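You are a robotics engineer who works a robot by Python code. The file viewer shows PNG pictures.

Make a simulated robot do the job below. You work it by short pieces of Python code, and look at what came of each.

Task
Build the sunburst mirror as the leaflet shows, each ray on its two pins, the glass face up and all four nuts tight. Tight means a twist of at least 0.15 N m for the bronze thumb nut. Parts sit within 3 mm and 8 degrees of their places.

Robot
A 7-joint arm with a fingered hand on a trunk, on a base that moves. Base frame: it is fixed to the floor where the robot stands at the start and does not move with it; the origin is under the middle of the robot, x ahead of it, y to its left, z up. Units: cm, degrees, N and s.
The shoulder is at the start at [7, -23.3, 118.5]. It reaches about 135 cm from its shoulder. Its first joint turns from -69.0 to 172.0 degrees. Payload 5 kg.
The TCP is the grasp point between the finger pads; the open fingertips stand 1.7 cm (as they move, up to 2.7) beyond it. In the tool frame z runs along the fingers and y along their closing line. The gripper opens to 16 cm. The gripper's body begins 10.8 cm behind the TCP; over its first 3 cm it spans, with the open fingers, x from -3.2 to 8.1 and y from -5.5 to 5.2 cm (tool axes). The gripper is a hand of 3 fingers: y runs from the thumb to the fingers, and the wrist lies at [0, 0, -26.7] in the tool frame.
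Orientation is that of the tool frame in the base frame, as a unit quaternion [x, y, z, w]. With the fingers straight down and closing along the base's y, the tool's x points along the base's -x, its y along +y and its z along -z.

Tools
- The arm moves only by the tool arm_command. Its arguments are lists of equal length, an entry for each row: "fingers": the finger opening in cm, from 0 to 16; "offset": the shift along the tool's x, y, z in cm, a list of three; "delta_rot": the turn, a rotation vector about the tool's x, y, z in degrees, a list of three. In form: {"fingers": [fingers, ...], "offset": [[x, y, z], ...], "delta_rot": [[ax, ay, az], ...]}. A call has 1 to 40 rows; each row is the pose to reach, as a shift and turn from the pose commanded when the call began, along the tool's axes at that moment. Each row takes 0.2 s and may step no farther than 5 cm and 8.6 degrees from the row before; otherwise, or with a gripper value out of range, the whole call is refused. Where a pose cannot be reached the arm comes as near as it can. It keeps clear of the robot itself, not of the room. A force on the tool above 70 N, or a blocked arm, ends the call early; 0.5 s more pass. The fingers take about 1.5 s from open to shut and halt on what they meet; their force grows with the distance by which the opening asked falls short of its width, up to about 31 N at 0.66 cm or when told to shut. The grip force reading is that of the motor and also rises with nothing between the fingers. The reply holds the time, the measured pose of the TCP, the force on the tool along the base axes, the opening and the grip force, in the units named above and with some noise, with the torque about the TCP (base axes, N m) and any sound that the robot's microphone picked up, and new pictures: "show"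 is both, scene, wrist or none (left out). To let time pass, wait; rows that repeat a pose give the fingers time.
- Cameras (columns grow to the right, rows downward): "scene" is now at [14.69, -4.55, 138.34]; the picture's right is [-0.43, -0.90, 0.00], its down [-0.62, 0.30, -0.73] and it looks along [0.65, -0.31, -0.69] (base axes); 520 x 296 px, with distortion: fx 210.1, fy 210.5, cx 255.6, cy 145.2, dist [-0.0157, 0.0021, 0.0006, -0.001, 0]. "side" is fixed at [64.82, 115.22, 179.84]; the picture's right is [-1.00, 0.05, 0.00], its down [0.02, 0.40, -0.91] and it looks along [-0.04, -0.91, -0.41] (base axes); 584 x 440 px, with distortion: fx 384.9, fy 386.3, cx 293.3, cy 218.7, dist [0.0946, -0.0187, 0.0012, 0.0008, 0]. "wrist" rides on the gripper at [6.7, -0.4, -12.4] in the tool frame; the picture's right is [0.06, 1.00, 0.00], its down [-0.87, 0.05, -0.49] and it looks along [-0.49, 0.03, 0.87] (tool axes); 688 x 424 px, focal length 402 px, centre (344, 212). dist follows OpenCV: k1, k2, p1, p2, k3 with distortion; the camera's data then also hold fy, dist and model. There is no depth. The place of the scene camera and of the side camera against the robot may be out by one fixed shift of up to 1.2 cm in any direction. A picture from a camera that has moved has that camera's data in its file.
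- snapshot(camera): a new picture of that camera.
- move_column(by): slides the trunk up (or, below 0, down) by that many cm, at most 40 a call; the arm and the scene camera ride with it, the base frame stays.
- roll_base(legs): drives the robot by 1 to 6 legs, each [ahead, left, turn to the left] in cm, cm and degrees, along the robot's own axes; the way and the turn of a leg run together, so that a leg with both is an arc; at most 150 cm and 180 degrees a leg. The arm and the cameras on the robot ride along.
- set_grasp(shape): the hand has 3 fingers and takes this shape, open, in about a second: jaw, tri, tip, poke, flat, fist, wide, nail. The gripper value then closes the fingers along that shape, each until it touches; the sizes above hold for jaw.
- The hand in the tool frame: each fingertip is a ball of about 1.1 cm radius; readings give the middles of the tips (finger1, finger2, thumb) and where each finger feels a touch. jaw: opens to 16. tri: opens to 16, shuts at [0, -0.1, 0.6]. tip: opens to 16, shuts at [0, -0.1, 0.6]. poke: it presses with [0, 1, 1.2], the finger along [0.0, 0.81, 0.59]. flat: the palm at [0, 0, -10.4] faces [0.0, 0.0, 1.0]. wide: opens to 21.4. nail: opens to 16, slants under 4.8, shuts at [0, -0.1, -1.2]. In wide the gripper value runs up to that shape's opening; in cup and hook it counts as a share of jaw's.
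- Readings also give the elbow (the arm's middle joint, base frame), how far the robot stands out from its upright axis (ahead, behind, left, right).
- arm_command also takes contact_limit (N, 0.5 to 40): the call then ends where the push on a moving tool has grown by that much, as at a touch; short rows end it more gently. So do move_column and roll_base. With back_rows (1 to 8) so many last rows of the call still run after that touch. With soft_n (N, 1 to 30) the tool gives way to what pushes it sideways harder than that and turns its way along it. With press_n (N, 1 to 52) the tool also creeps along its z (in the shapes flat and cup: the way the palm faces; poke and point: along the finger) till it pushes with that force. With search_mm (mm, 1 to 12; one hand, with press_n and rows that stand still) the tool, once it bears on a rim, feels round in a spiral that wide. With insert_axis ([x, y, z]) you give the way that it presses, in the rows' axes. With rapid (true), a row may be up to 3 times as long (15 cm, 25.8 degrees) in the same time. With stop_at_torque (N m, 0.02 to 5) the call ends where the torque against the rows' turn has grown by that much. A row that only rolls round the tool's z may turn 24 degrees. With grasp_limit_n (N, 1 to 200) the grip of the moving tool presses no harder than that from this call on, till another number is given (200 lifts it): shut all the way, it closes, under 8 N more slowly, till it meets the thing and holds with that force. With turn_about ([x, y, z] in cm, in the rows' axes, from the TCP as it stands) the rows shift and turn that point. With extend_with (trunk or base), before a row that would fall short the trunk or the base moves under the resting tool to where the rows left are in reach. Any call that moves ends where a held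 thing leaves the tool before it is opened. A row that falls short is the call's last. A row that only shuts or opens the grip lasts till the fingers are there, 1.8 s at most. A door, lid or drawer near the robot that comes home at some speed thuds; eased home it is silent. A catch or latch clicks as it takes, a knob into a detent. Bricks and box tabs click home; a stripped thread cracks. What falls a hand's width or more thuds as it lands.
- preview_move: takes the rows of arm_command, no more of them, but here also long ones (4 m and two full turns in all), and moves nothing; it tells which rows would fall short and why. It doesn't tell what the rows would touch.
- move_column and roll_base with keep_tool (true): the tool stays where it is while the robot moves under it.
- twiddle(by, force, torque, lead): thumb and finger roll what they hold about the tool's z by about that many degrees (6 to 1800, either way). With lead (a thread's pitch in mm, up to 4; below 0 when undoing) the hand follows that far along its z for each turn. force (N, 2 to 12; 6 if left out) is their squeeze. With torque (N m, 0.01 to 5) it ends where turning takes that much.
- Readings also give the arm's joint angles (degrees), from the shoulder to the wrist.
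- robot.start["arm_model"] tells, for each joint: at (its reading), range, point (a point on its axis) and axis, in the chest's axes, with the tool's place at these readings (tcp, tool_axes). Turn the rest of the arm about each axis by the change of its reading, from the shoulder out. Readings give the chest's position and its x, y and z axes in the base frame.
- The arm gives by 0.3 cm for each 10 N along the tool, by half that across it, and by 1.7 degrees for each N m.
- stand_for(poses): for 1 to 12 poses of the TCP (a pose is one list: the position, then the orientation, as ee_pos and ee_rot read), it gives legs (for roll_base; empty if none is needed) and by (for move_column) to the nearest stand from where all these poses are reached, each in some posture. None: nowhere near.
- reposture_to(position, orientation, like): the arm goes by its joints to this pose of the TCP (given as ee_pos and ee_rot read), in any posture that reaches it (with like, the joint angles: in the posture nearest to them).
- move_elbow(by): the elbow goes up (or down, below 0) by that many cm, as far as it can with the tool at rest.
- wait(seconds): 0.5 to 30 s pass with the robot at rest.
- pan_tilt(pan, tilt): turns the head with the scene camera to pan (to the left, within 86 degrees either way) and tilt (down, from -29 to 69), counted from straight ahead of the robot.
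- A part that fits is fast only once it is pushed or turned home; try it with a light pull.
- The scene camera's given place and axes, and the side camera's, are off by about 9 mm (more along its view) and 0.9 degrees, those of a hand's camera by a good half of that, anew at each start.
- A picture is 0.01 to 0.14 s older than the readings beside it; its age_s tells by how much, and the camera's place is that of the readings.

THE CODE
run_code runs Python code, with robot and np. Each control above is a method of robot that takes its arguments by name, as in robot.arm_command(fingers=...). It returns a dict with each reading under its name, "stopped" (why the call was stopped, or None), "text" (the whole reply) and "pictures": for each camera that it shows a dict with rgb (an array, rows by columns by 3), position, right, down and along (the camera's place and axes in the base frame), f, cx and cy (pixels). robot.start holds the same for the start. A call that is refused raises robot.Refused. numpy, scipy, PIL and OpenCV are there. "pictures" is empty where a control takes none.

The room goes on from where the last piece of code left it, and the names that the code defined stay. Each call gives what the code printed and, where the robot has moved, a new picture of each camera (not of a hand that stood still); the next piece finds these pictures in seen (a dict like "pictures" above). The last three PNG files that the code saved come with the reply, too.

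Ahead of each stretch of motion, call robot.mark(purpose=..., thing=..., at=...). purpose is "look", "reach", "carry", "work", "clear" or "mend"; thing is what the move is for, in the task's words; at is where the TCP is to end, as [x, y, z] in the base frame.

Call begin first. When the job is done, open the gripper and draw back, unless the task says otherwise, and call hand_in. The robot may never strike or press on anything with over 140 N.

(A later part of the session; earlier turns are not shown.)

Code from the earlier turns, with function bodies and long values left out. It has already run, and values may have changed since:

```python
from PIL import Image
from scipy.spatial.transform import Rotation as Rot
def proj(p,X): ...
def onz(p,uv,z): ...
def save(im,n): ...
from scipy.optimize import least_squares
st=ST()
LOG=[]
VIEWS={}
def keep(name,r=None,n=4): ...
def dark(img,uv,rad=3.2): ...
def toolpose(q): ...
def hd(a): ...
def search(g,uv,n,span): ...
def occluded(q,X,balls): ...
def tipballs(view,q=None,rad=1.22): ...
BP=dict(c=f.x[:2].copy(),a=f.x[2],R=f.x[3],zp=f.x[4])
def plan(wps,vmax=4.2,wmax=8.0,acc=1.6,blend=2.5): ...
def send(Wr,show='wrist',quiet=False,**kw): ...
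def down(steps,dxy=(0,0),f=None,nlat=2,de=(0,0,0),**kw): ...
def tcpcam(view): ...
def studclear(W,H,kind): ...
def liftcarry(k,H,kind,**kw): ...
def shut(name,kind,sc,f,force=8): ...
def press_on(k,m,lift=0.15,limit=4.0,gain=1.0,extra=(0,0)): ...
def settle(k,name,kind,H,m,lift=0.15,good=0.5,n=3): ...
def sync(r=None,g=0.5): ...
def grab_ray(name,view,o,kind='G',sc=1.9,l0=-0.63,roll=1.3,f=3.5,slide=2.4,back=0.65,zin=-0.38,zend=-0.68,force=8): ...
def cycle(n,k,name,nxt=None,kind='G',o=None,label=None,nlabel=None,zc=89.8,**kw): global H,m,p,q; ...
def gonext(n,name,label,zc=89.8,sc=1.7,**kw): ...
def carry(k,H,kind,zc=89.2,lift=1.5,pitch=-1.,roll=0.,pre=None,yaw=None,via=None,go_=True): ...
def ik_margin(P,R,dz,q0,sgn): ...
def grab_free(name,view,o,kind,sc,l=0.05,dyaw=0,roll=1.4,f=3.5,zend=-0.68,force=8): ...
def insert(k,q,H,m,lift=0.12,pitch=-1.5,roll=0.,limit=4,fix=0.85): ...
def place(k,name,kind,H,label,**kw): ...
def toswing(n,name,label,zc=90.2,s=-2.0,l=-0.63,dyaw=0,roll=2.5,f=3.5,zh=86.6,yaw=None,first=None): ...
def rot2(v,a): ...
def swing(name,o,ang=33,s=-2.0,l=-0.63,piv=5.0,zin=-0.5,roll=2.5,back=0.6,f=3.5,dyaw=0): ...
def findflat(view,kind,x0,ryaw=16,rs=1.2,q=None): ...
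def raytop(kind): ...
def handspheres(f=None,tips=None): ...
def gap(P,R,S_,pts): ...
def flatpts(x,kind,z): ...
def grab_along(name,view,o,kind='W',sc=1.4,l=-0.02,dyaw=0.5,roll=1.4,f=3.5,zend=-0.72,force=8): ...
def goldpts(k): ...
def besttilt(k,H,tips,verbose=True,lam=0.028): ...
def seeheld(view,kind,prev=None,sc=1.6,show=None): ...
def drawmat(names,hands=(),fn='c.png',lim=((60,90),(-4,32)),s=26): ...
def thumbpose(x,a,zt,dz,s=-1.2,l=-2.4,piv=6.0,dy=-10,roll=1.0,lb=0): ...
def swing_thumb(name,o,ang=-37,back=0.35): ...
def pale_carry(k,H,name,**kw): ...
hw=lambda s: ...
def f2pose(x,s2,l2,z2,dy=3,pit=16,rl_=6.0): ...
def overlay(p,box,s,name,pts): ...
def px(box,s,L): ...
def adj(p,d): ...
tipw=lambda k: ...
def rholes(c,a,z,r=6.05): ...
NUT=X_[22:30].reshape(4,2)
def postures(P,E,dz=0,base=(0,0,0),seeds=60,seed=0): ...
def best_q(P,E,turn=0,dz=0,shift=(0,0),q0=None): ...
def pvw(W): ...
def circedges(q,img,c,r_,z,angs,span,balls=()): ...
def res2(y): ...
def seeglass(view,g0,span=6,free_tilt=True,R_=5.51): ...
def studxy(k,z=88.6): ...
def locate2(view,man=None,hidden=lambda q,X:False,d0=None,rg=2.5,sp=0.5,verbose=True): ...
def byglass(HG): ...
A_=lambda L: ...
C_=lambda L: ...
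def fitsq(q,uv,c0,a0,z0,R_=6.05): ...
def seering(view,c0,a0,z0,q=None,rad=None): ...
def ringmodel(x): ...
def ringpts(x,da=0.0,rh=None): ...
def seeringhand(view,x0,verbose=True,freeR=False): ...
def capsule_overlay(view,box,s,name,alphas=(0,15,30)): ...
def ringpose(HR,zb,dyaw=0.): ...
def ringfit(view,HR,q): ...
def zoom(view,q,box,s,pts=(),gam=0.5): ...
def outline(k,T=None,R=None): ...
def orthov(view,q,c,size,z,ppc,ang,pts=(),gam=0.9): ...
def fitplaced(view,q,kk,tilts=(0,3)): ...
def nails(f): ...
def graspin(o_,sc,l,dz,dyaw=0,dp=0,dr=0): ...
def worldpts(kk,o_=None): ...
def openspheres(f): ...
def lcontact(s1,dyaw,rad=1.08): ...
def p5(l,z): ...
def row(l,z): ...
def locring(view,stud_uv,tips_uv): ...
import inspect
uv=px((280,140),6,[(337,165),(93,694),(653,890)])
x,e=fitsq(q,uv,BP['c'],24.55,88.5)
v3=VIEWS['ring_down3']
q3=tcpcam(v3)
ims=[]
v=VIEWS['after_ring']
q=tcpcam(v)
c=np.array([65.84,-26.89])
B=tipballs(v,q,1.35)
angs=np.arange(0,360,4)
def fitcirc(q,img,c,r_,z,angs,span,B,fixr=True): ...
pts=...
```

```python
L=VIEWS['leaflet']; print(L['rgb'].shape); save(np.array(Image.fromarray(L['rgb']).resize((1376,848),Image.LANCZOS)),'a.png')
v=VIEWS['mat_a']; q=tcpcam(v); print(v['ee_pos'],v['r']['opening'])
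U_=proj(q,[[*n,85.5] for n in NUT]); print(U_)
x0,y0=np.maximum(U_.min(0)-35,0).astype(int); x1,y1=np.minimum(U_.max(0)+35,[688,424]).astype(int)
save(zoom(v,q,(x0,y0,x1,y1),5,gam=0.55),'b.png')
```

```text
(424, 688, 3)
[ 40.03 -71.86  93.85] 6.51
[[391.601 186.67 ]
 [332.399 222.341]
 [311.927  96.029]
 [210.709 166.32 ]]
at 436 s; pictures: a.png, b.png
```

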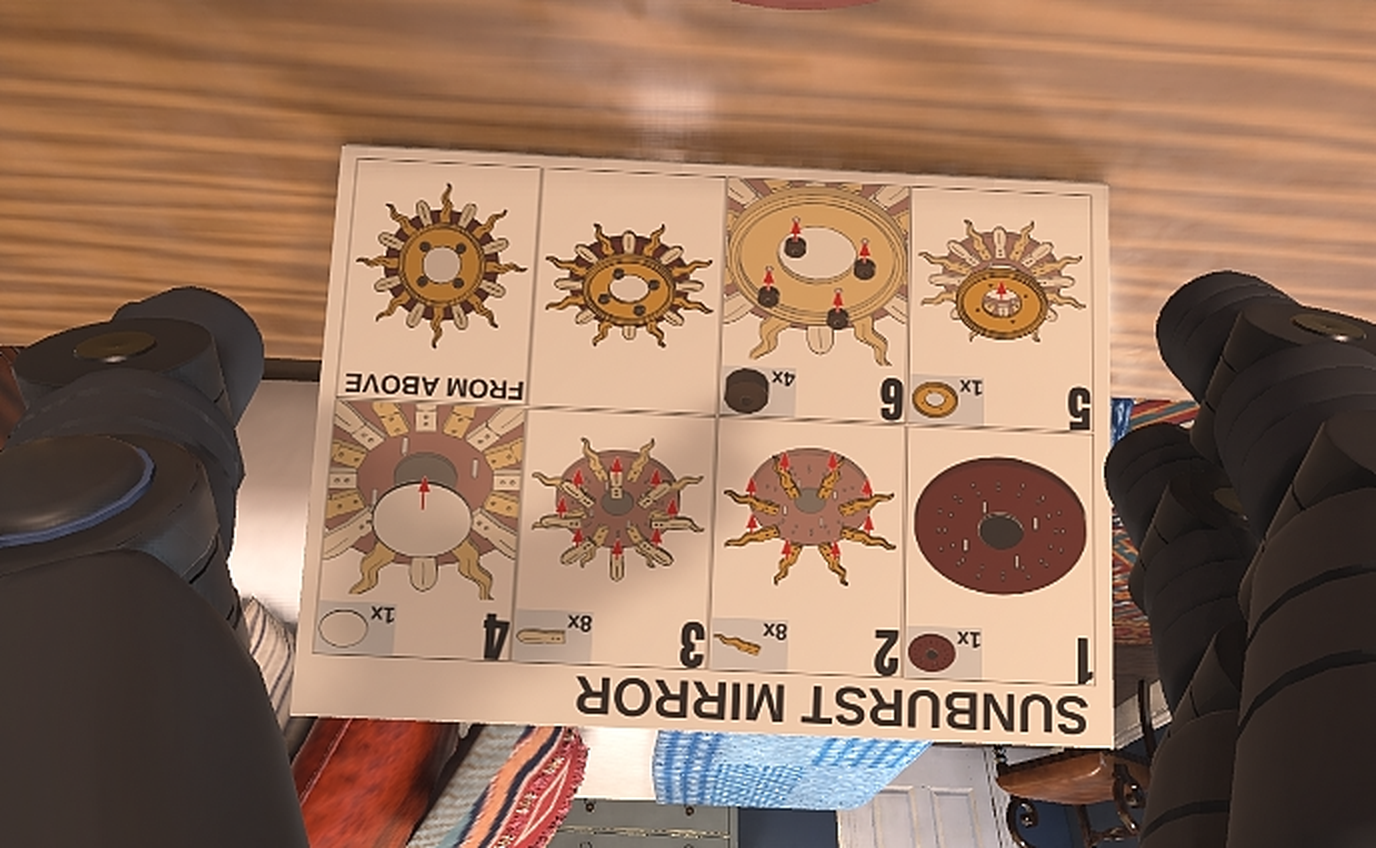

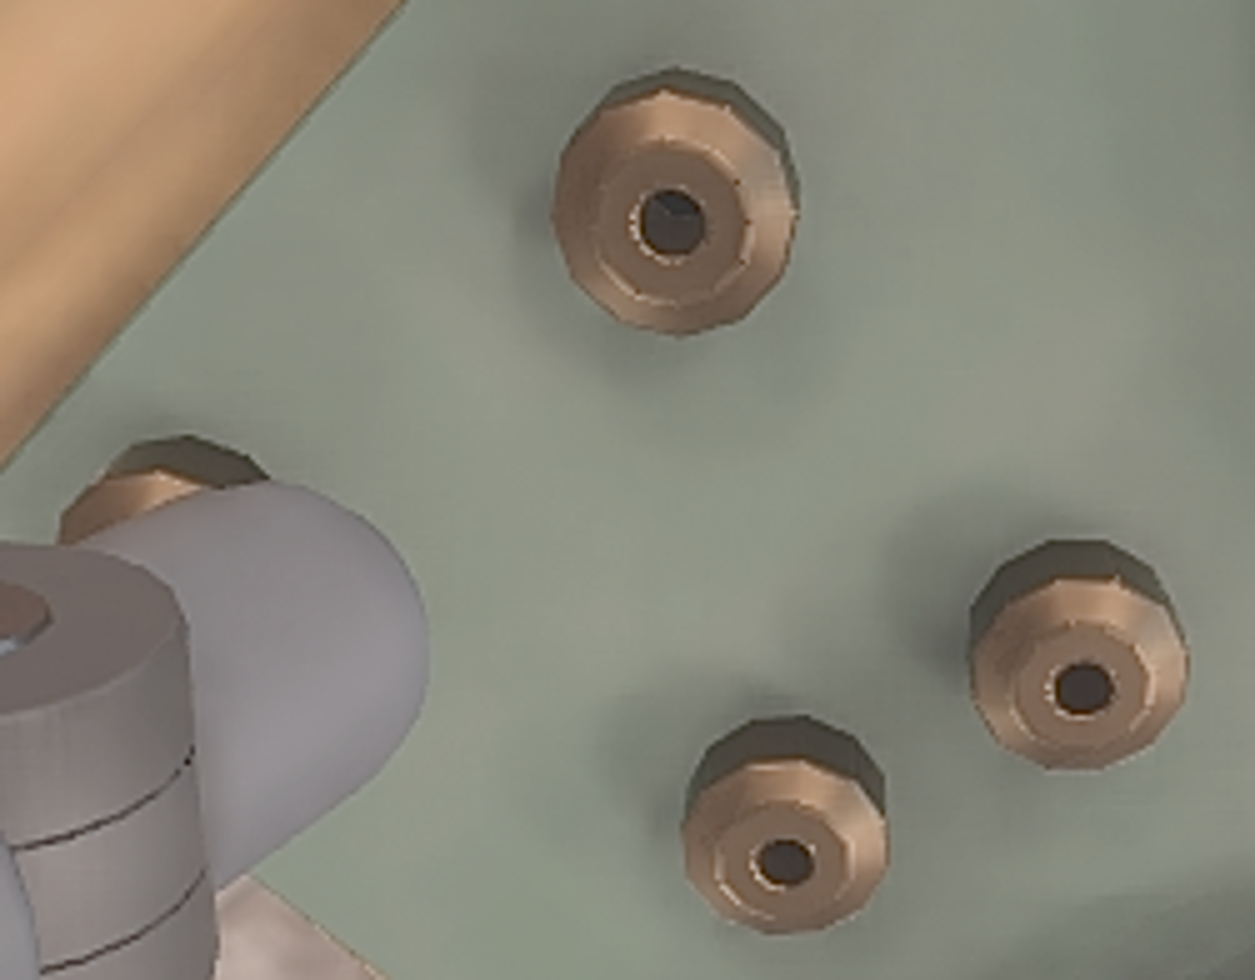

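```python
v=VIEWS['mat_a']; q=tcpcam(v); box=(x0,y0)
obs={1:dict(hole=(785,862),L=(682,835),R=(889,838),shn=(790,757),shf=(783,935),bn=(790,715),tL=(721,860),tR=(850,860),tn=(786,801)),
     0:dict(hole=(1084,689),L=(969,668),R=(1190,668),shn=(1085,578),shf=(1075,772),bn=(1085,538),tL=(1014,688),tR=(1153,688),tn=(1085,622)),
     2:dict(hole=(672,222),L=(551,212),R=(799,213),shn=(668,90),shf=(678,337),bn=(678,67),tL=(595,222),tR=(750,222),tn=(668,141))}
def rs(x):
    R_,h1,h2,r2=x[:4]; out=[]
    for i,(k,o) in enumerate(obs.items()):
        c=x[4+2*i:6+2*i]; P_={n:px(box,5,[o[n]])[0] for n in o}
        out+=list(onz(q,[P_['hole']],84.75+h2)[0,:2]-c)
        for n in('L','R','shn','shf'): out.append(np.linalg.norm(onz(q,[P_[n]],84.75+h1)[0,:2]-c)-R_)
        out.append(np.linalg.norm(onz(q,[P_['bn']],84.75)[0,:2]-c)-R_)
        for n in('tL','tR','tn'): out.append(np.linalg.norm(onz(q,[P_[n]],84.75+h2)[0,:2]-c)-r2)
    return out
f=least_squares(rs,[1.2,1,1.5,0.7,*NUT[1],*NUT[0],*NUT[2]]); print(f.x.round(3),np.round(f.fun,2))
# how the shut/narrow nail hand looks
for k in ('m3_shut','g0_h'):
    print(k,VIEWS[k]['r']['fingertips'],VIEWS[k]['r']['opening'],VIEWS[k]['r'].get('touch'),VIEWS[k]['r']['shape'])
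save(zoom(VIEWS['m3_shut'],None,(150,80,560,360),3,gam=0.5),'a.png')
for r_ in LOG[-400:]:
    if r_.get('touch') and r_['shape']=='nail' and r_['opening']<4.5 and r_['grasp_force']>3: print(r_['t'],r_['opening'],r_['grasp_force'],r_['fingertips'],r_['touch'])
```

```text
3, -1.23], [-1.43, 2.1, -1.13], [0.03, -2.17, -1.29]] [[1.33, 1.05, -0.44], [-1.2, 1.38, -0.14], [-0.46, -1.48, -0.17]]
90.2 1.93 7.8 [[1.6, 1.73, -1.17], [-1.48, 1.93, -1.19], [-0.02, -2.44, -1.26]] [[1.57, 0.84, -1.08], [-1.39, 1.19, -0.85], [-0.13, -1.62, -0.95]]
95.5 1.68 8.2 [[1.53, 1.76, -1.12], [-1.53, 1.84, -1.13], [0.02, -2.31, -1.34]] [[1.12, 0.98, -0.14], [-1.54, 1.27, -0.19], [-0.58, -1.55, -0.33]]
97.3 1.71 8.2 [[1.44, 1.74, -1.25], [-1.51, 1.79, -1.19], [0.0, -2.43, -1.35]] [[1.18, 1.03, -0.3], [-1.54, 1.34, -0.19], [-0.65, -1.6, -0.28]]
99.2 1.66 8.3 [[1.48, 1.6, -1.15], [-1.51, 1.79, -1.19], [0.0, -2.43, -1.35]] [[1.05, 0.91, -0.21], [-1.41, 1.16, -0.18], [-0.6, -1.55, -0.31]]
100.3 1.68 8.1 [[1.48, 1.6, -1.15], [-1.51, 1.79, -1.19], [0.0, -2.43, -1.35]] [[1.12, 0.95, -0.3], [-1.35, 1.19, -0.3], [-0.76, -1.66, -0.33]]
111.8 1.95 4.9 [[1.48, 1.54, -1.17], [-1.48, 2.11, -1.23], [0.02, -2.42, -1.37]] [[1.42, 0.68, -1.04], [-1.5, 1.31, -0.67], [0.11, -1.54, -0.87]]
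117.9 1.56 8.9 [[1.52, 1.54, -1.09], [-1.5, 2.02, -1.15], [0.0, -2.42, -1.23]] [[1.06, 0.83, -0.32], [-1.19, 1.3, -0.21], [0.29, -1.63, -0.13]]
119.9 1.56 7.8 [[1.52, 1.54, -1.09], [-1.5, 2.02, -1.15], [-0.02, -2.27, -1.15]] [[1.14, 0.8, -0.31], [-1.24, 1.31, -0.24], [0.3, -1.66, -0.05]]
121.2 1.52 8.1 [[1.52, 1.59, -1.05], [-1.5, 2.02, -1.15], [-0.02, -2.27, -1.15]] [[1.15, 0.84, -0.31], [-1.35, 1.38, -0.08], [0.3, -1.42, -0.14]]
133.4 1.95 8.3 [[1.46, 1.64, -1.23], [-1.57, 2.2, -1.23], [0.0, -2.4, -1.33]] [[1.4, 0.85, -1.09], [-1.55, 1.21, -0.83], [-0.1, -1.71, -0.87]]
140.4 1.65 8.4 [[1.49, 1.53, -1.12], [-1.56, 1.87, -1.21], [0.03, -2.28, -1.31]] [[1.06, 0.89, -0.15], [-1.2, 1.32, -0.34], [-0.39, -1.47, -0.31]]
142.6 1.59 8.5 [[1.49, 1.53, -1.12], [-1.52, 1.9, -1.22], [0.03, -2.28, -1.31]] [[0.91, 0.92, -0.19], [-1.22, 1.24, -0.2], [-0.32, -1.49, -0.2]]
156.2 2.09 5.5 [[1.52, 1.54, -1.11], [-1.47, 2.23, -1.22], [0.04, -2.47, -1.37]] [[1.42, 0.7, -1.13], [-1.45, 1.38, -0.86], [0.11, -1.79, -0.78]]
160.7 1.82 5.2 [[1.52, 1.54, -1.11], [-1.54, 2.1, -1.19], [0.05, -2.31, -1.26]] [[1.0, 0.78, -0.37], [-0.92, 1.33, -0.16], [0.61, -1.59, -0.28]]
163.0 1.78 5.8 [[1.52, 1.54, -1.11], [-1.54, 2.07, -1.17], [0.05, -2.31, -1.26]] [[0.99, 0.91, -0.45], [-1.09, 1.33, -0.15], [0.49, -1.59, -0.21]]
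164.4 1.82 6.1 [[1.52, 1.54, -1.11], [-1.47, 2.15, -1.16], [-0.02, -2.44, -1.41]] [[1.48, 1.47, -0.59], [-1.0, 1.41, -0.31], [0.49, -1.63, -0.26]]
179.7 2.03 4.8 [[1.51, 2.06, -1.24], [-1.52, 2.03, -1.15], [0.02, -2.34, -1.29]] [[1.6, 1.08, -0.85], [-1.23, 1.26, -0.5], [-0.47, -1.51, -0.4]]
185.5 1.58 7.9 [[1.47, 1.7, -1.24], [-1.47, 1.91, -1.12], [0.03, -2.24, -1.27]] [[1.62, 1.11, -0.23], [-1.23, 1.37, -0.12], [-0.44, -1.36, -0.17]]
186.6 1.58 8.1 [[1.47, 1.7, -1.24], [-1.47, 1.91, -1.12], [0.03, -2.24, -1.27]] [[1.6, 1.09, -0.2], [-1.14, 1.42, -0.12], [-0.53, -1.38, -0.19]]
188.5 1.58 8.1 [[1.47, 1.7, -1.24], [-1.47, 1.91, -1.12], [-0.02, -2.23, -1.13]] [[2.01, 1.03, -0.26], [-1.22, 1.39, -0.21], [-0.5, -1.38, -0.26]]
190.3 1.59 7.7 [[1.53, 1.79, -1.21], [-1.47, 1.91, -1.12], [-0.02, -2.23, -1.13]] [[2.0, 1.12, -0.32], [-1.21, 1.38, -0.25], [-0.67, -1.38, -0.16]]
202.5 2.0 7.9 [[1.56, 1.93, -1.19], [-1.5, 1.95, -1.2], [-0.02, -2.38, -1.4]] [[1.46, 0.96, -1.03], [-1.73, 1.16, -0.74], [0.03, -1.41, -1.11]]
204.0 1.88 7.8 [[1.45, 1.78, -1.17], [-1.5, 1.95, -1.2], [-0.01, -2.25, -1.41]] [[1.69, 1.12, -0.26], [-2.17, 1.3, -0.18], [-0.06, -1.25, -0.71]]
207.5 1.8 8.0 [[1.45, 1.78, -1.17], [-1.51, 1.85, -1.16], [-0.01, -2.25, -1.41]] [[1.95, 1.06, -0.28], [-2.16, 1.29, -0.23], [-0.29, -1.31, -0.49]]
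209.5 1.8 7.8 [[1.45, 1.78, -1.17], [-1.51, 1.85, -1.16], [-0.01, -2.25, -1.41]] [[1.75, 1.05, -0.38], [-2.12, 1.35, -0.16], [-0.01, -1.59, -0.55]]
222.0 1.83 8.2 [[1.52, 1.86, -1.18], [-1.46, 1.88, -1.26], [-0.03, -2.32, -1.31]] [[1.5, 1.12, -1.01], [-1.52, 1.28, -0.68], [-0.41, -1.47, -0.49]]
224.1 1.64 8.0 [[1.49, 1.87, -1.25], [-1.47, 1.92, -1.06], [-0.03, -2.32, -1.31]] [[1.79, 1.09, -0.32], [-1.96, 1.11, -0.22], [-0.59, -1.57, -0.19]]
228.6 1.67 8.3 [[1.49, 1.87, -1.25], [-1.55, 1.89, -1.2], [-0.03, -2.32, -1.31]] [[2.01, 1.15, -0.36], [-2.17, 1.26, -0.24], [-0.61, -1.52, -0.18]]
230.6 1.66 7.6 [[1.53, 1.77, -1.09], [-1.55, 1.89, -1.2], [-0.03, -2.32, -1.31]] [[2.04, 1.1, -0.07], [-1.99, 1.13, -0.27], [-0.71, -1.51, -0.21]]
231.6 1.64 8.2 [[1.42, 1.79, -1.24], [-1.53, 1.9, -1.06], [-0.01, -2.19, -1.29]] [[1.92, 1.29, -0.2], [-2.01, 1.25, -0.18], [-0.59, -1.47, -0.17]]
242.7 1.94 8.2 [[1.48, 1.88, -1.24], [-1.5, 1.9, -1.24], [-0.07, -2.29, -1.44]] [[1.54, 1.09, -0.96], [-1.6, 1.2, -0.68], [-0.18, -1.46, -0.69]]
247.3 1.75 5.9 [[1.5, 1.75, -1.18], [-1.5, 1.9, -1.24], [-0.01, -2.2, -1.28]] [[1.96, 1.14, -0.27], [-2.08, 1.2, -0.17], [-0.54, -1.39, -0.3]]
249.6 1.77 7.8 [[1.5, 1.75, -1.18], [-1.5, 1.9, -1.24], [-0.01, -2.2, -1.28]] [[1.85, 1.69, -0.34], [-2.02, 1.18, -0.32], [-0.46, -1.32, -0.46]]
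256.9 1.83 7.7 [[1.51, 1.91, -1.22], [-1.44, 1.83, -1.21], [0.01, -2.3, -1.34]] [[1.62, 1.18, -0.55], [-2.16, 1.17, -0.2], [-0.51, -1.51, -0.17]]
258.3 1.78 7.9 [[1.51, 1.91, -1.22], [-1.49, 1.79, -1.02], [0.01, -2.3, -1.34]] [[1.86, 1.19, -0.42], [-2.12, 1.07, -0.16], [-0.56, -1.42, -0.2]]
262.2 1.77 8.4 [[1.51, 1.91, -1.22], [-1.49, 1.79, -1.02], [-0.01, -2.22, -1.28]] [[1.89, 1.16, -0.38], [-2.1, 1.16, -0.18], [-0.59, -1.36, -0.19]]
264.5 1.73 8.0 [[1.47, 1.84, -1.25], [-1.49, 1.79, -1.02], [-0.04, -2.27, -1.29]] [[1.77, 1.13, -0.4], [-2.15, 1.06, -0.19], [-0.55, -1.52, -0.19]]
280.8 1.92 8.0 [[1.53, 1.89, -1.21], [-1.44, 1.95, -1.17], [-0.02, -2.26, -1.45]] [[1.62, 1.11, -0.88], [-1.66, 1.18, -0.49], [-0.4, -1.42, -0.4]]
284.3 1.77 5.4 [[1.48, 1.78, -1.18], [-1.58, 1.92, -1.15], [0.05, -2.34, -1.3]] [[1.92, 1.07, -0.32], [-2.04, 1.25, -0.19], [-0.63, -1.54, -0.24]]
286.8 1.74 7.4 [[1.48, 1.78, -1.18], [-1.58, 1.92, -1.15], [0.04, -2.14, -1.37]] [[1.71, 1.43, -0.33], [-2.09, 1.18, -0.19], [-0.63, -1.44, -0.19]]
297.8 1.84 7.7 [[1.5, 1.75, -1.13], [-1.51, 2.02, -1.2], [0.07, -2.3, -1.25]] [[1.49, 1.0, -0.79], [-1.89, 1.33, -0.32], [-0.45, -1.52, -0.32]]
302.5 1.71 5.7 [[1.5, 1.71, -1.1], [-1.5, 1.86, -1.15], [0.07, -2.3, -1.25]] [[1.76, 1.03, -0.17], [-2.09, 1.27, -0.22], [-0.68, -1.52, -0.19]]
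304.3 1.75 8.1 [[1.51, 1.6, -1.17], [-1.5, 1.86, -1.15], [0.07, -2.3, -1.25]] [[1.36, 0.94, -0.51], [-2.13, 1.23, -0.15], [-0.62, -1.5, -0.17]]
304.9 1.72 7.9 [[1.42, 1.6, -1.18], [-1.5, 1.86, -1.15], [0.07, -2.3, -1.25]] [[1.42, 1.64, -0.32], [-2.05, 1.19, -0.2], [-0.6, -1.47, -0.2]]
318.5 2.0 8.0 [[1.53, 1.9, -1.14], [-1.44, 1.98, -1.25], [-0.06, -2.24, -1.42]] [[1.5, 1.09, -0.99], [-1.64, 1.19, -0.41], [-0.06, -1.38, -0.86]]
323.2 1.69 8.1 [[1.51, 1.87, -1.07], [-1.49, 1.8, -1.1], [0.03, -2.18, -1.3]] [[1.82, 1.03, -0.17], [-2.11, 1.25, -0.2], [-0.61, -1.44, -0.34]]
325.2 1.73 7.5 [[1.49, 1.76, -1.28], [-1.49, 1.8, -1.1], [0.03, -2.18, -1.3]] [[1.82, 1.0, -0.27], [-2.13, 1.21, -0.12], [-0.46, -1.45, -0.41]]
325.9 1.7 7.8 [[1.61, 1.7, -1.22], [-1.49, 1.8, -1.1], [0.03, -2.18, -1.3]] [[1.96, 1.42, -0.26], [-2.14, 1.19, -0.07], [-0.27, -1.42, -0.38]]
336.1 1.98 8.2 [[1.51, 1.97, -1.16], [-1.51, 1.92, -1.22], [0.04, -2.27, -1.37]] [[1.51, 1.07, -1.11], [-1.58, 1.17, -0.82], [-0.37, -1.38, -0.52]]
341.4 1.77 5.7 [[1.54, 1.76, -1.29], [-1.48, 2.05, -1.06], [-0.01, -2.2, -1.34]] [[2.04, 1.06, -0.2], [-1.94, 1.31, -0.2], [-0.63, -1.39, -0.18]]
343.6 1.79 7.9 [[1.54, 1.96, -1.24], [-1.52, 1.88, -1.16], [-0.01, -2.2, -1.34]] [[1.66, 1.18, -0.27], [-2.05, 1.13, -0.33], [-0.69, -1.36, -0.26]]
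403.9 1.83 7.7 [[1.47, 1.79, -1.15], [-1.56, 1.91, -1.2], [-0.03, -2.27, -1.28]] [[1.52, 1.05, -0.68], [-2.11, 1.21, -0.23], [-0.57, -1.49, -0.33]]
406.6 1.75 8.2 [[1.52, 1.7, -1.2], [-1.56, 1.91, -1.2], [-0.03, -2.27, -1.28]] [[1.83, 1.04, -0.36], [-2.13, 1.19, -0.19], [-0.55, -1.48, -0.35]]
408.5 1.75 7.7 [[1.52, 1.7, -1.2], [-1.56, 1.91, -1.2], [-0.03, -2.27, -1.28]] [[1.82, 1.06, -0.39], [-2.11, 1.21, -0.24], [-0.64, -1.47, -0.28]]
at 436 s; pictures: a.png
```

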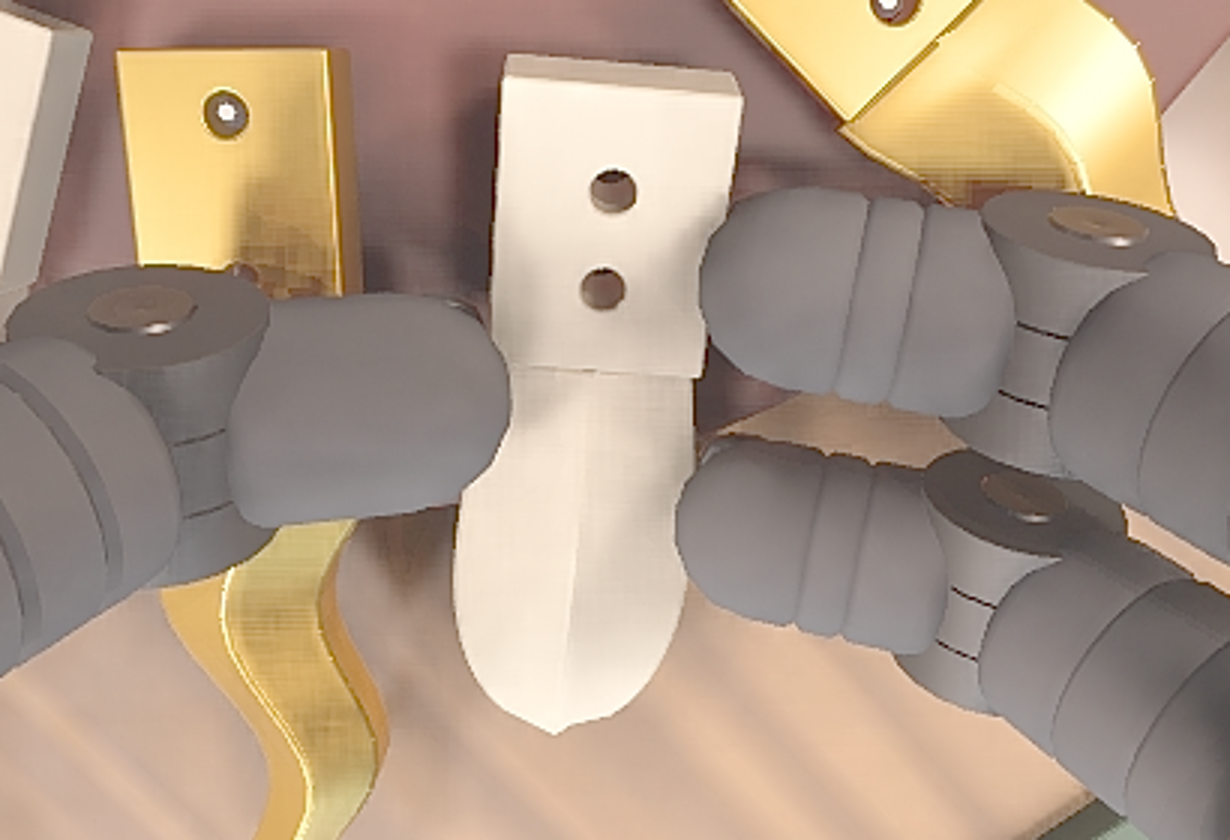

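```python
for r_ in LOG:
    if r_.get('shape')=='tip': print(r_['t'],r_['opening'],r_['grasp_force'],r_['fingertips'],r_.get('touch'))
ks=[k for k in VIEWS if 'r' in VIEWS[k] and VIEWS[k]['r'].get('shape')=='tip']; print([(k,VIEWS[k]['r']['opening']) for k in ks])
k=min(ks,key=lambda k:abs(VIEWS[k]['r']['opening']-2.2)); save(zoom(VIEWS[k],None,(0,0,688,424),2,gam=0.5),'a.png')
k=min(ks,key=lambda k:VIEWS[k]['r']['opening']); save(zoom(VIEWS[k],None,(0,0,688,424),2,gam=0.5),'b.png')
```

```text
13.7 3.14 0.1 [[1.44, 2.31, 0.58], [-1.56, 2.31, 0.52], [0.02, -2.57, 0.42]] None
14.9 3.24 0.1 [[1.45, 2.66, 0.68], [-1.5, 2.7, 0.73], [-0.05, -2.89, 0.45]] None
17.0 3.24 0.0 [[1.45, 2.67, 0.6], [-1.56, 2.71, 0.65], [-0.05, -2.89, 0.45]] [[1.48, 2.52, 1.93], [-1.45, 2.48, 1.8], None]
17.7 3.29 0.1 [[1.54, 2.82, 0.7], [-1.51, 2.83, 0.75], [-0.05, -2.89, 0.45]] None
19.2 1.78 4.9 [[1.51, 1.9, 0.6], [-1.45, 2.17, 0.63], [-0.04, -2.07, 0.47]] [[1.53, 1.03, 1.02], [-1.41, 1.32, 1.13], [0.06, -1.33, 0.96]]
20.3 0.26 0.1 [[1.55, 1.13, 0.6], [-1.47, 1.15, 0.62], [0.06, -1.37, 0.5]] None
21.2 1.42 0.0 [[1.46, 1.73, 0.5], [-1.55, 1.75, 0.68], [-0.01, -1.88, 0.54]] None
[('g0_b', 3.14), ('g0_c', 3.24), ('g0_d', 3.24), ('g0_e', 1.78), ('g0_f', 0.26)]
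at 436 s; pictures: a.png, b.png
```

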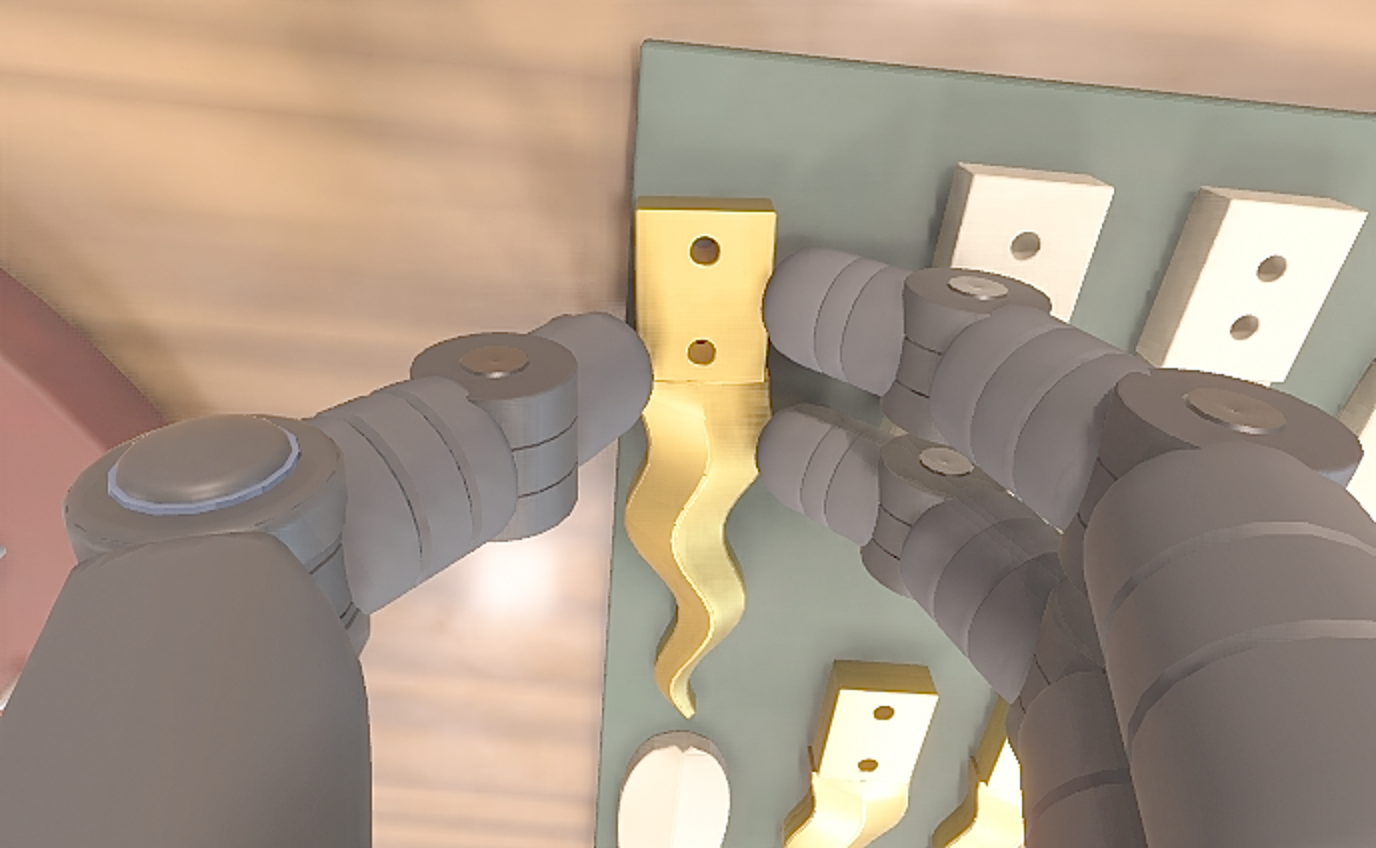

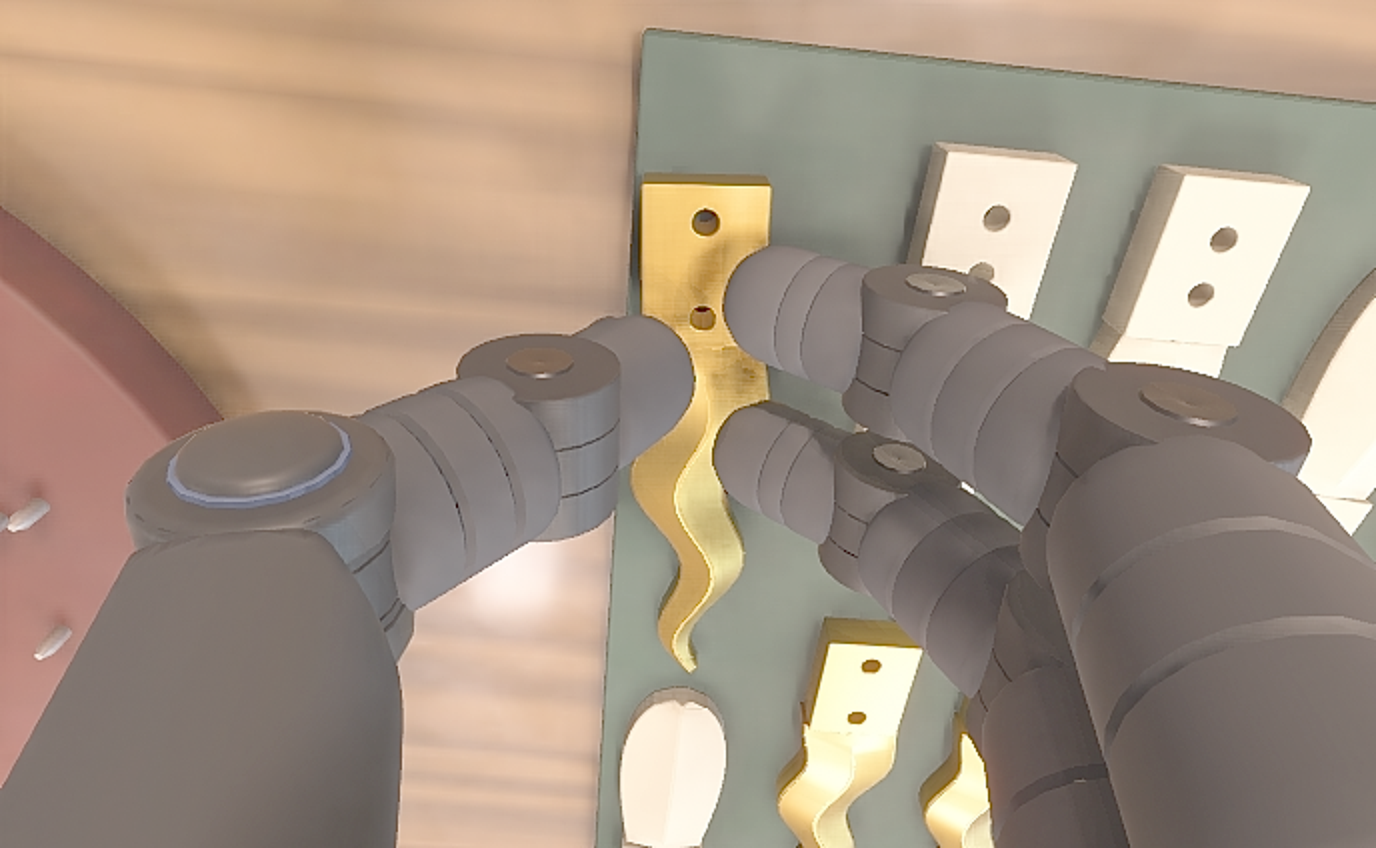

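```python
NUT=np.array([[43.75,-74.53],[41.61,-78.04],[37.56,-71.58],[33.92,-77.5]])
BP['c']=np.array([65.85,-26.95]); BP['a']=-20.4
def nutgrip(n,yaw): return NUT[n]-0.2*hd(yaw+90)
g=nutgrip(2,0)
wps=[[g[0]+1,g[1]+3,94,0,0,0,3.6],[*g,88.0,0,0,0,3.6]]
W=plan(wps,acc=1.0,blend=5); print(len(W))
if pvw(W):
    robot.mark(purpose='reach',thing='bronze thumb nut',at=[*g,84.8])
    r=send(W); v=keep('n1_a'); q=tcpcam(v)
    u=proj(q,[*NUT[2],85.5])[0].astype(int)
    save(zoom(v,q,(u[0]-70,u[1]-60,u[0]+70,u[1]+60),7,pts=[[*NUT[2],86.08]],gam=0.55),'a.png'); print(u)
```

```text
17
preview: every row is in reach
t 439.6 pos [37.58, -71.47, 87.88] E [-0.11 -0.11  0.11] F [-0.7, 0.5, 0.2] T [0.02, 0.02, 0.05] open 3.68 gf 0.0 q7 20.8 | stop: None
    cmd [ 37.56 -71.78  88.  ] [0. 0. 0.] tips [[1.5, 2.82, -1.15], [-1.5, 2.84, -1.08], [0.0, -2.98, -1.27]] touch None 
[350 170]
at 440 s; pictures: scene, wrist, side, a.png
```

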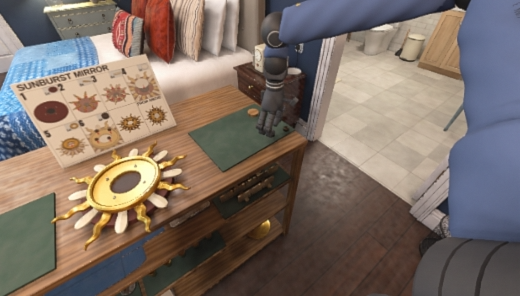

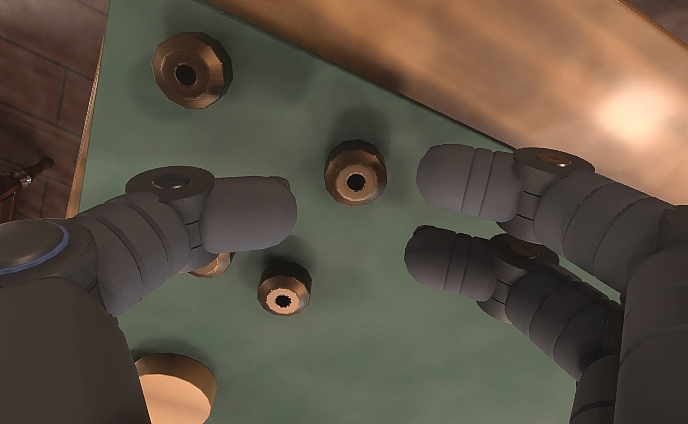

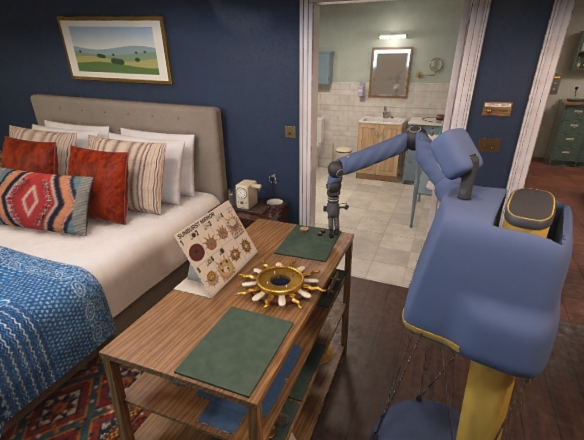

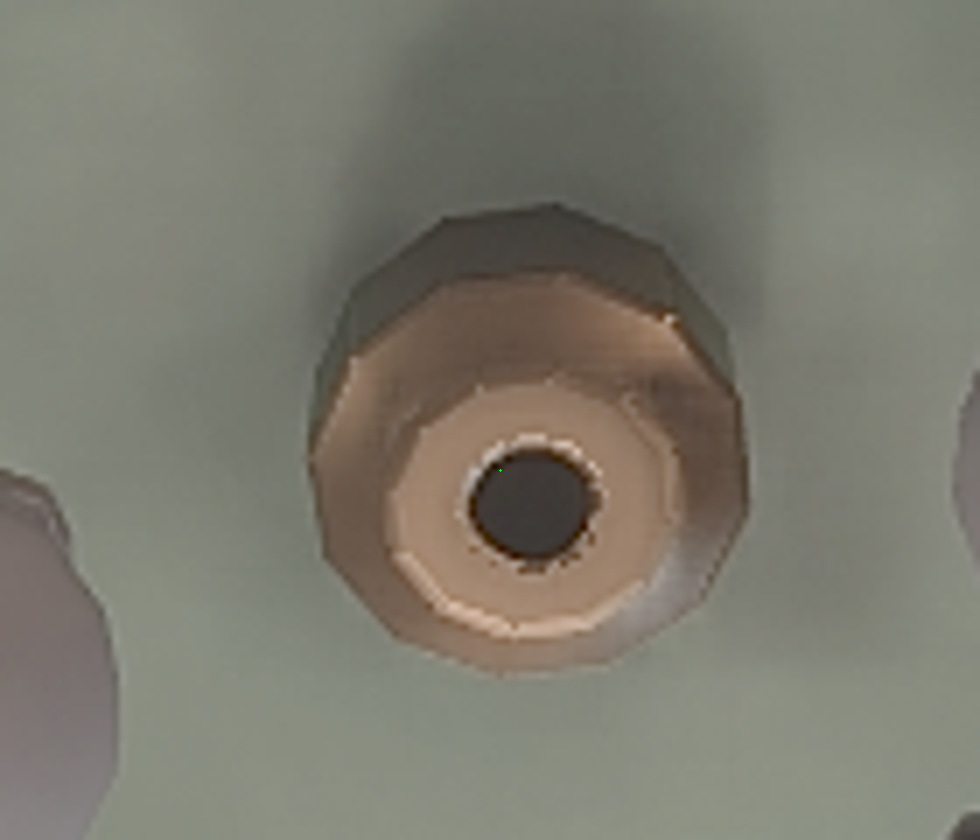

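```python
ND=np.array([1.25,1.07,1.33,0.79,0.35])   # R,h1,h2,r2,rh
def nutpts(x,D,items):
    # x: base centre xyz, phase, tiltx, tilty ; items: (kind,face,t)
    Rm=Rot.from_rotvec(np.radians([x[4],x[5],0])).as_matrix(); out=[]
    for kind,i,t in items:
        a=x[3]+30*i
        if kind=='h': p=np.r_[D[4]*hd(30*i+30*t),D[2]]
        else:
            r_,z={'b':(D[0],0),'s':(D[0],D[1]),'t':(D[3],D[2])}[kind]; p=np.r_[r_*((1-t)*hd(a)+t*hd(a+30)),z]
        out.append(p)
    return x[:3]+np.array(out)@Rm.T
def nutedges(q,img,x,D,span,balls,kinds='bsh'):
    g=255*(img/255.)**0.6; M=[]; vd=q['position']-x[:3]
    for kind in kinds:
        for i in range(12):
            if kind=='b' and hd(x[3]+30*i+15)@vd[:2]<D[0]+0.12*vd[2]*0.6: continue
            if kind=='s' and abs(hd(x[3]+30*i+15)@vd[:2]-D[0])<0.1*vd[2]*0.6: continue
            for t in((0.25,0.5,0.75) if kind!='h' else (0,0.5)):
                X=nutpts(x,D,[(kind,i,t),(kind,i,t+0.02)])
                if len(balls) and occluded(q,X[0],balls): continue
                u,v_=proj(q,X)
                if not(8<u[0]<680 and 8<u[1]<416): continue
                tt=(v_-u)/np.linalg.norm(v_-u); n=np.array([-tt[1],tt[0]]); o,s=search(g,u,n,span)
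                if s>5: M.append(((kind,i,t),u+o*n,n,s))
    return M
def nutres(q,x,D,M): return ((proj(q,nutpts(x,D,[m[0] for m in M]))-np.array([m[1] for m in M]))*np.array([m[2] for m in M])).sum(1)
def fitnut(view,q,T,sig=(1,1,0.02,30,0.05,0.05),ph=None,tilt=(0,0),D=None,balls=None,rad=7.0):
    D=ND if D is None else D; balls=tipballs(view,q,1.25) if balls is None else balls; img=view['rgb']; T=np.array(T,float)
    top=T+[0,0,D[2]]; u=proj(q,top)[0]; sc=402/((top-q['position'])@q['along']); u2,s=dark(img,u,0.55*sc); u2,s=dark(img,u2,0.42*sc)
    T0=T.copy(); T=T+onz(q,[u2],top[2])[0]-top; best=None
    for p0 in([0,10,20] if ph is None else [ph]):
        x=np.r_[T,p0,tilt]; xp=np.r_[T0,p0,tilt]
        for span in(2.5,1.6,1.2):
            M=nutedges(q,img,x,D,span,balls)
            f=least_squares(lambda y:np.r_[nutres(q,y,D,M)/0.3,(y-xp)/np.array(sig)*2],x,loss='soft_l1',f_scale=1.0); x=f.x
        e=nutres(q,x,D,M); sc_=(np.abs(e)<0.3).sum()
        if best is None or sc_>best['sc']: best=dict(x=x,M=M,e=e,sc=sc_,u=u2)
    return best
def shownut(view,q,o,s=7,w=60,extra=(),gam=0.55):
    u=proj(q,o['x'][:3]+[0,0,0.7])[0].astype(int); box=(max(0,u[0]-w),max(0,u[1]-w),min(688,u[0]+w),min(424,u[1]+w))
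    return zoom(view,q,box,s,pts=list(nutpts(o['x'],ND,[m[0] for m in o['M']]))+list(extra),gam=gam)
v=VIEWS['n1_a']; q=tcpcam(v)
for it in range(2):
    O={n:fitnut(v,q,[*NUT[n],84.75]) for n in (2,3,0)}
    def rs(y):
        return np.concatenate([nutres(q,np.r_[y[6+3*i:8+3*i],y[5],y[8+3*i],0,0],y[:5],o['M'])/0.3 for i,o in enumerate(O.values())]+[[(y[5]-84.75)/0.01]])
    f=least_squares(rs,np.r_[ND,84.75,np.concatenate([o['x'][[0,1,3]] for o in O.values()])],loss='soft_l1'); ND=f.x[:5]; print(f.x.round(3),np.median(abs(f.fun))*0.3)
save(np.hstack([shownut(v,q,O[n],4,55) for n in O]),'a.png')
for n in O: print(n,O[n]['x'].round(2),O[n]['sc'],len(O[n]['M']))
```

```text
[  1.255   1.138   1.426   4.37    0.343  84.75   37.719 -71.395  -4.175  34.075 -77.416  -7.001  43.92  -74.332   7.976] 0.17191554032481904
[   1.248    1.148    1.437 3226.17     0.343   84.75    37.714  -71.395   -3.582   34.074  -77.411   18.362   43.911  -74.331    8.001] 0.18483008190051203
2 [ 37.72 -71.39  84.75  -3.5   -0.     0.  ] 47 72
3 [ 34.08 -77.42  84.73  18.48   0.01   0.  ] 48 72
0 [ 43.92 -74.33  84.75   7.96  -0.     0.  ] 51 72
at 440 s; pictures: a.png
```

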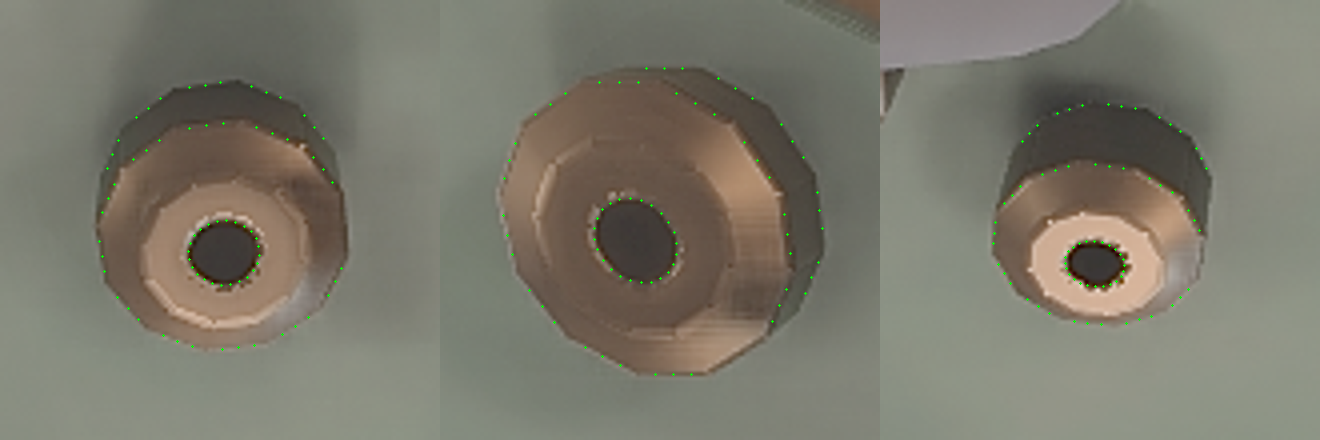

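```python
ND[3]=0.8
def rimdist(P):
    r_=np.hypot(P[:,0],P[:,1]); z=P[:,2]; prof=np.array([[8.96,0],[8.96,0.86],[9.26,1.18],[10.0,1.18],[10.4,0.8]]); pp=np.vstack([prof[i]+(prof[i+1]-prof[i])*t for i in range(4) for t in np.linspace(0,1,12)])
    return np.min(np.hypot(r_[:,None]-pp[:,0],z[:,None]-pp[:,1]),1)
def hs(yf,yt,sf=21,stb=10):
    S_=[]
    for i,t in enumerate([[1.5,yf,0],[-1.5,yf,0],[0,-yt,0.1]]):
        sg=1 if i<2 else -1; a=np.radians(sf if i<2 else stb); t=np.array(t,float); kn=t+2.4*np.array([0,sg*np.cos(a),np.sin(a)])
        for u in np.linspace(0,1,8): S_.append([*(t+(kn-t)*u),1.1+0.1*u])
        for u in np.linspace(0.3,4,8): S_.append([*(kn+u*np.array([0,sg*0.74,0.67])),1.25])
    return np.array(S_)
for nm,S_ in(('nail',hs(1.8,2.35)),('tip',hs(1.8,2.35,47,50))):
    print(nm,'rows h; cols: thumb turned outward by'); angs=[-90,-60,-45,-30,-20,-10,0,10,20,30,45,60,90]; print('    ',*['%5d'%a for a in angs])
    for h in(1.2,1.4,1.6,1.8,2.0,2.2,2.4):
        row=[]
        for a in angs:
            P_=Rot.from_euler('z',a,degrees=True).apply(S_[:,:3])+[6.05,0,h]; row.append((rimdist(P_)-S_[:,3]).min())
        print('%.1f '%h,*['%5.2f'%x for x in row])
```

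```text
nail rows h; cols: thumb turned outward by
       -90   -60   -45   -30   -20   -10     0    10    20    30    45    60    90
1.2  -0.65 -0.75 -0.72 -0.62 -0.50 -0.33 -0.08 -0.15 -0.52 -0.67 -0.75 -0.81 -0.84
1.4  -0.47 -0.55 -0.53 -0.44 -0.33 -0.16  0.09 -0.01 -0.36 -0.48 -0.56 -0.62 -0.65
1.6  -0.29 -0.38 -0.35 -0.27 -0.15  0.01  0.25  0.15 -0.18 -0.29 -0.37 -0.43 -0.46
1.8  -0.10 -0.20 -0.18 -0.08  0.01  0.17  0.40  0.29  0.01 -0.09 -0.18 -0.23 -0.27
2.0   0.09 -0.01  0.01  0.09  0.19  0.34  0.55  0.45  0.20  0.11  0.02 -0.04 -0.07
2.2   0.28  0.18  0.20  0.27  0.36  0.50  0.69  0.62  0.39  0.30  0.22  0.16  0.12
2.4   0.47  0.37  0.37  0.44  0.53  0.66  0.83  0.79  0.58  0.50  0.41  0.36  0.32
tip rows h; cols: thumb turned outward by
       -90   -60   -45   -30   -20   -10     0    10    20    30    45    60    90
1.2  -0.18 -0.42 -0.43 -0.35 -0.23 -0.07  0.15  0.40  0.64  0.36  0.02 -0.21 -0.39
1.4  -0.05 -0.30 -0.31 -0.24 -0.14  0.02  0.21  0.46  0.74  0.46  0.15 -0.08 -0.25
1.6   0.10 -0.16 -0.18 -0.10 -0.01  0.12  0.31  0.54  0.82  0.58  0.26  0.05 -0.12
1.8   0.24 -0.03 -0.04  0.03  0.13  0.25  0.42  0.64  0.90  0.69  0.39  0.19  0.02
2.0   0.38  0.11  0.10  0.17  0.26  0.39  0.55  0.76  1.01  0.81  0.53  0.32  0.16
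2.2   0.52  0.25  0.24  0.31  0.40  0.53  0.69  0.88  1.12  0.95  0.67  0.46  0.31
2.4   0.66  0.41  0.40  0.46  0.54  0.67  0.83  1.02  1.25  1.08  0.80  0.61  0.48
at 440 s; pictures: none, as the robot has not moved
```

```python
for n in O: NUT[n]=O[n]['x'][:2]
NUT[1]+=[0.16,0.17]
r=down([0.6,0.9,0.8,0.45],dxy=(37.70-st.p[0],-71.72-st.p[1]),nlat=2)
v=keep('n1_b'); q=tcpcam(v); o=fitnut(v,q,[*NUT[2],84.75],sig=(1,1,0.5,30,0.05,0.05),ph=-3.5); print(o['x'].round(2),o['sc'],len(o['M']))
def intool(q,o):
    P,R=toolpose(q); x=o['x']; ax=R.inv().apply(Rot.from_rotvec(np.radians([x[4],x[5],0])).apply([0,0,-1])); return R.inv().apply(x[:3]-P),np.degrees(ax[:2])
print(intool(q,o)); save(shownut(v,q,o,6,75),'a.png')
```

```text
t 440.8 pos [37.62, -71.62, 85.2] E [-0.11 -0.11  0.  ] F [0.7, -0.1, -0.1] T [-0.01, 0.01, -0.03] open 3.68 gf 0.0 q7 21.0 | stop: None
    cmd [ 37.7  -71.72  85.25] [0. 0. 0.] tips [[1.5, 2.82, -1.15], [-1.5, 2.84, -1.08], [0.0, -2.98, -1.27]] touch None 
[ 37.65 -71.55  84.89  -3.92   0.    -0.  ] 32 72
(array([-0.028,  0.069,  0.314]), array([0.112, 0.003]))
at 441 s; pictures: scene, wrist, side, a.png
```

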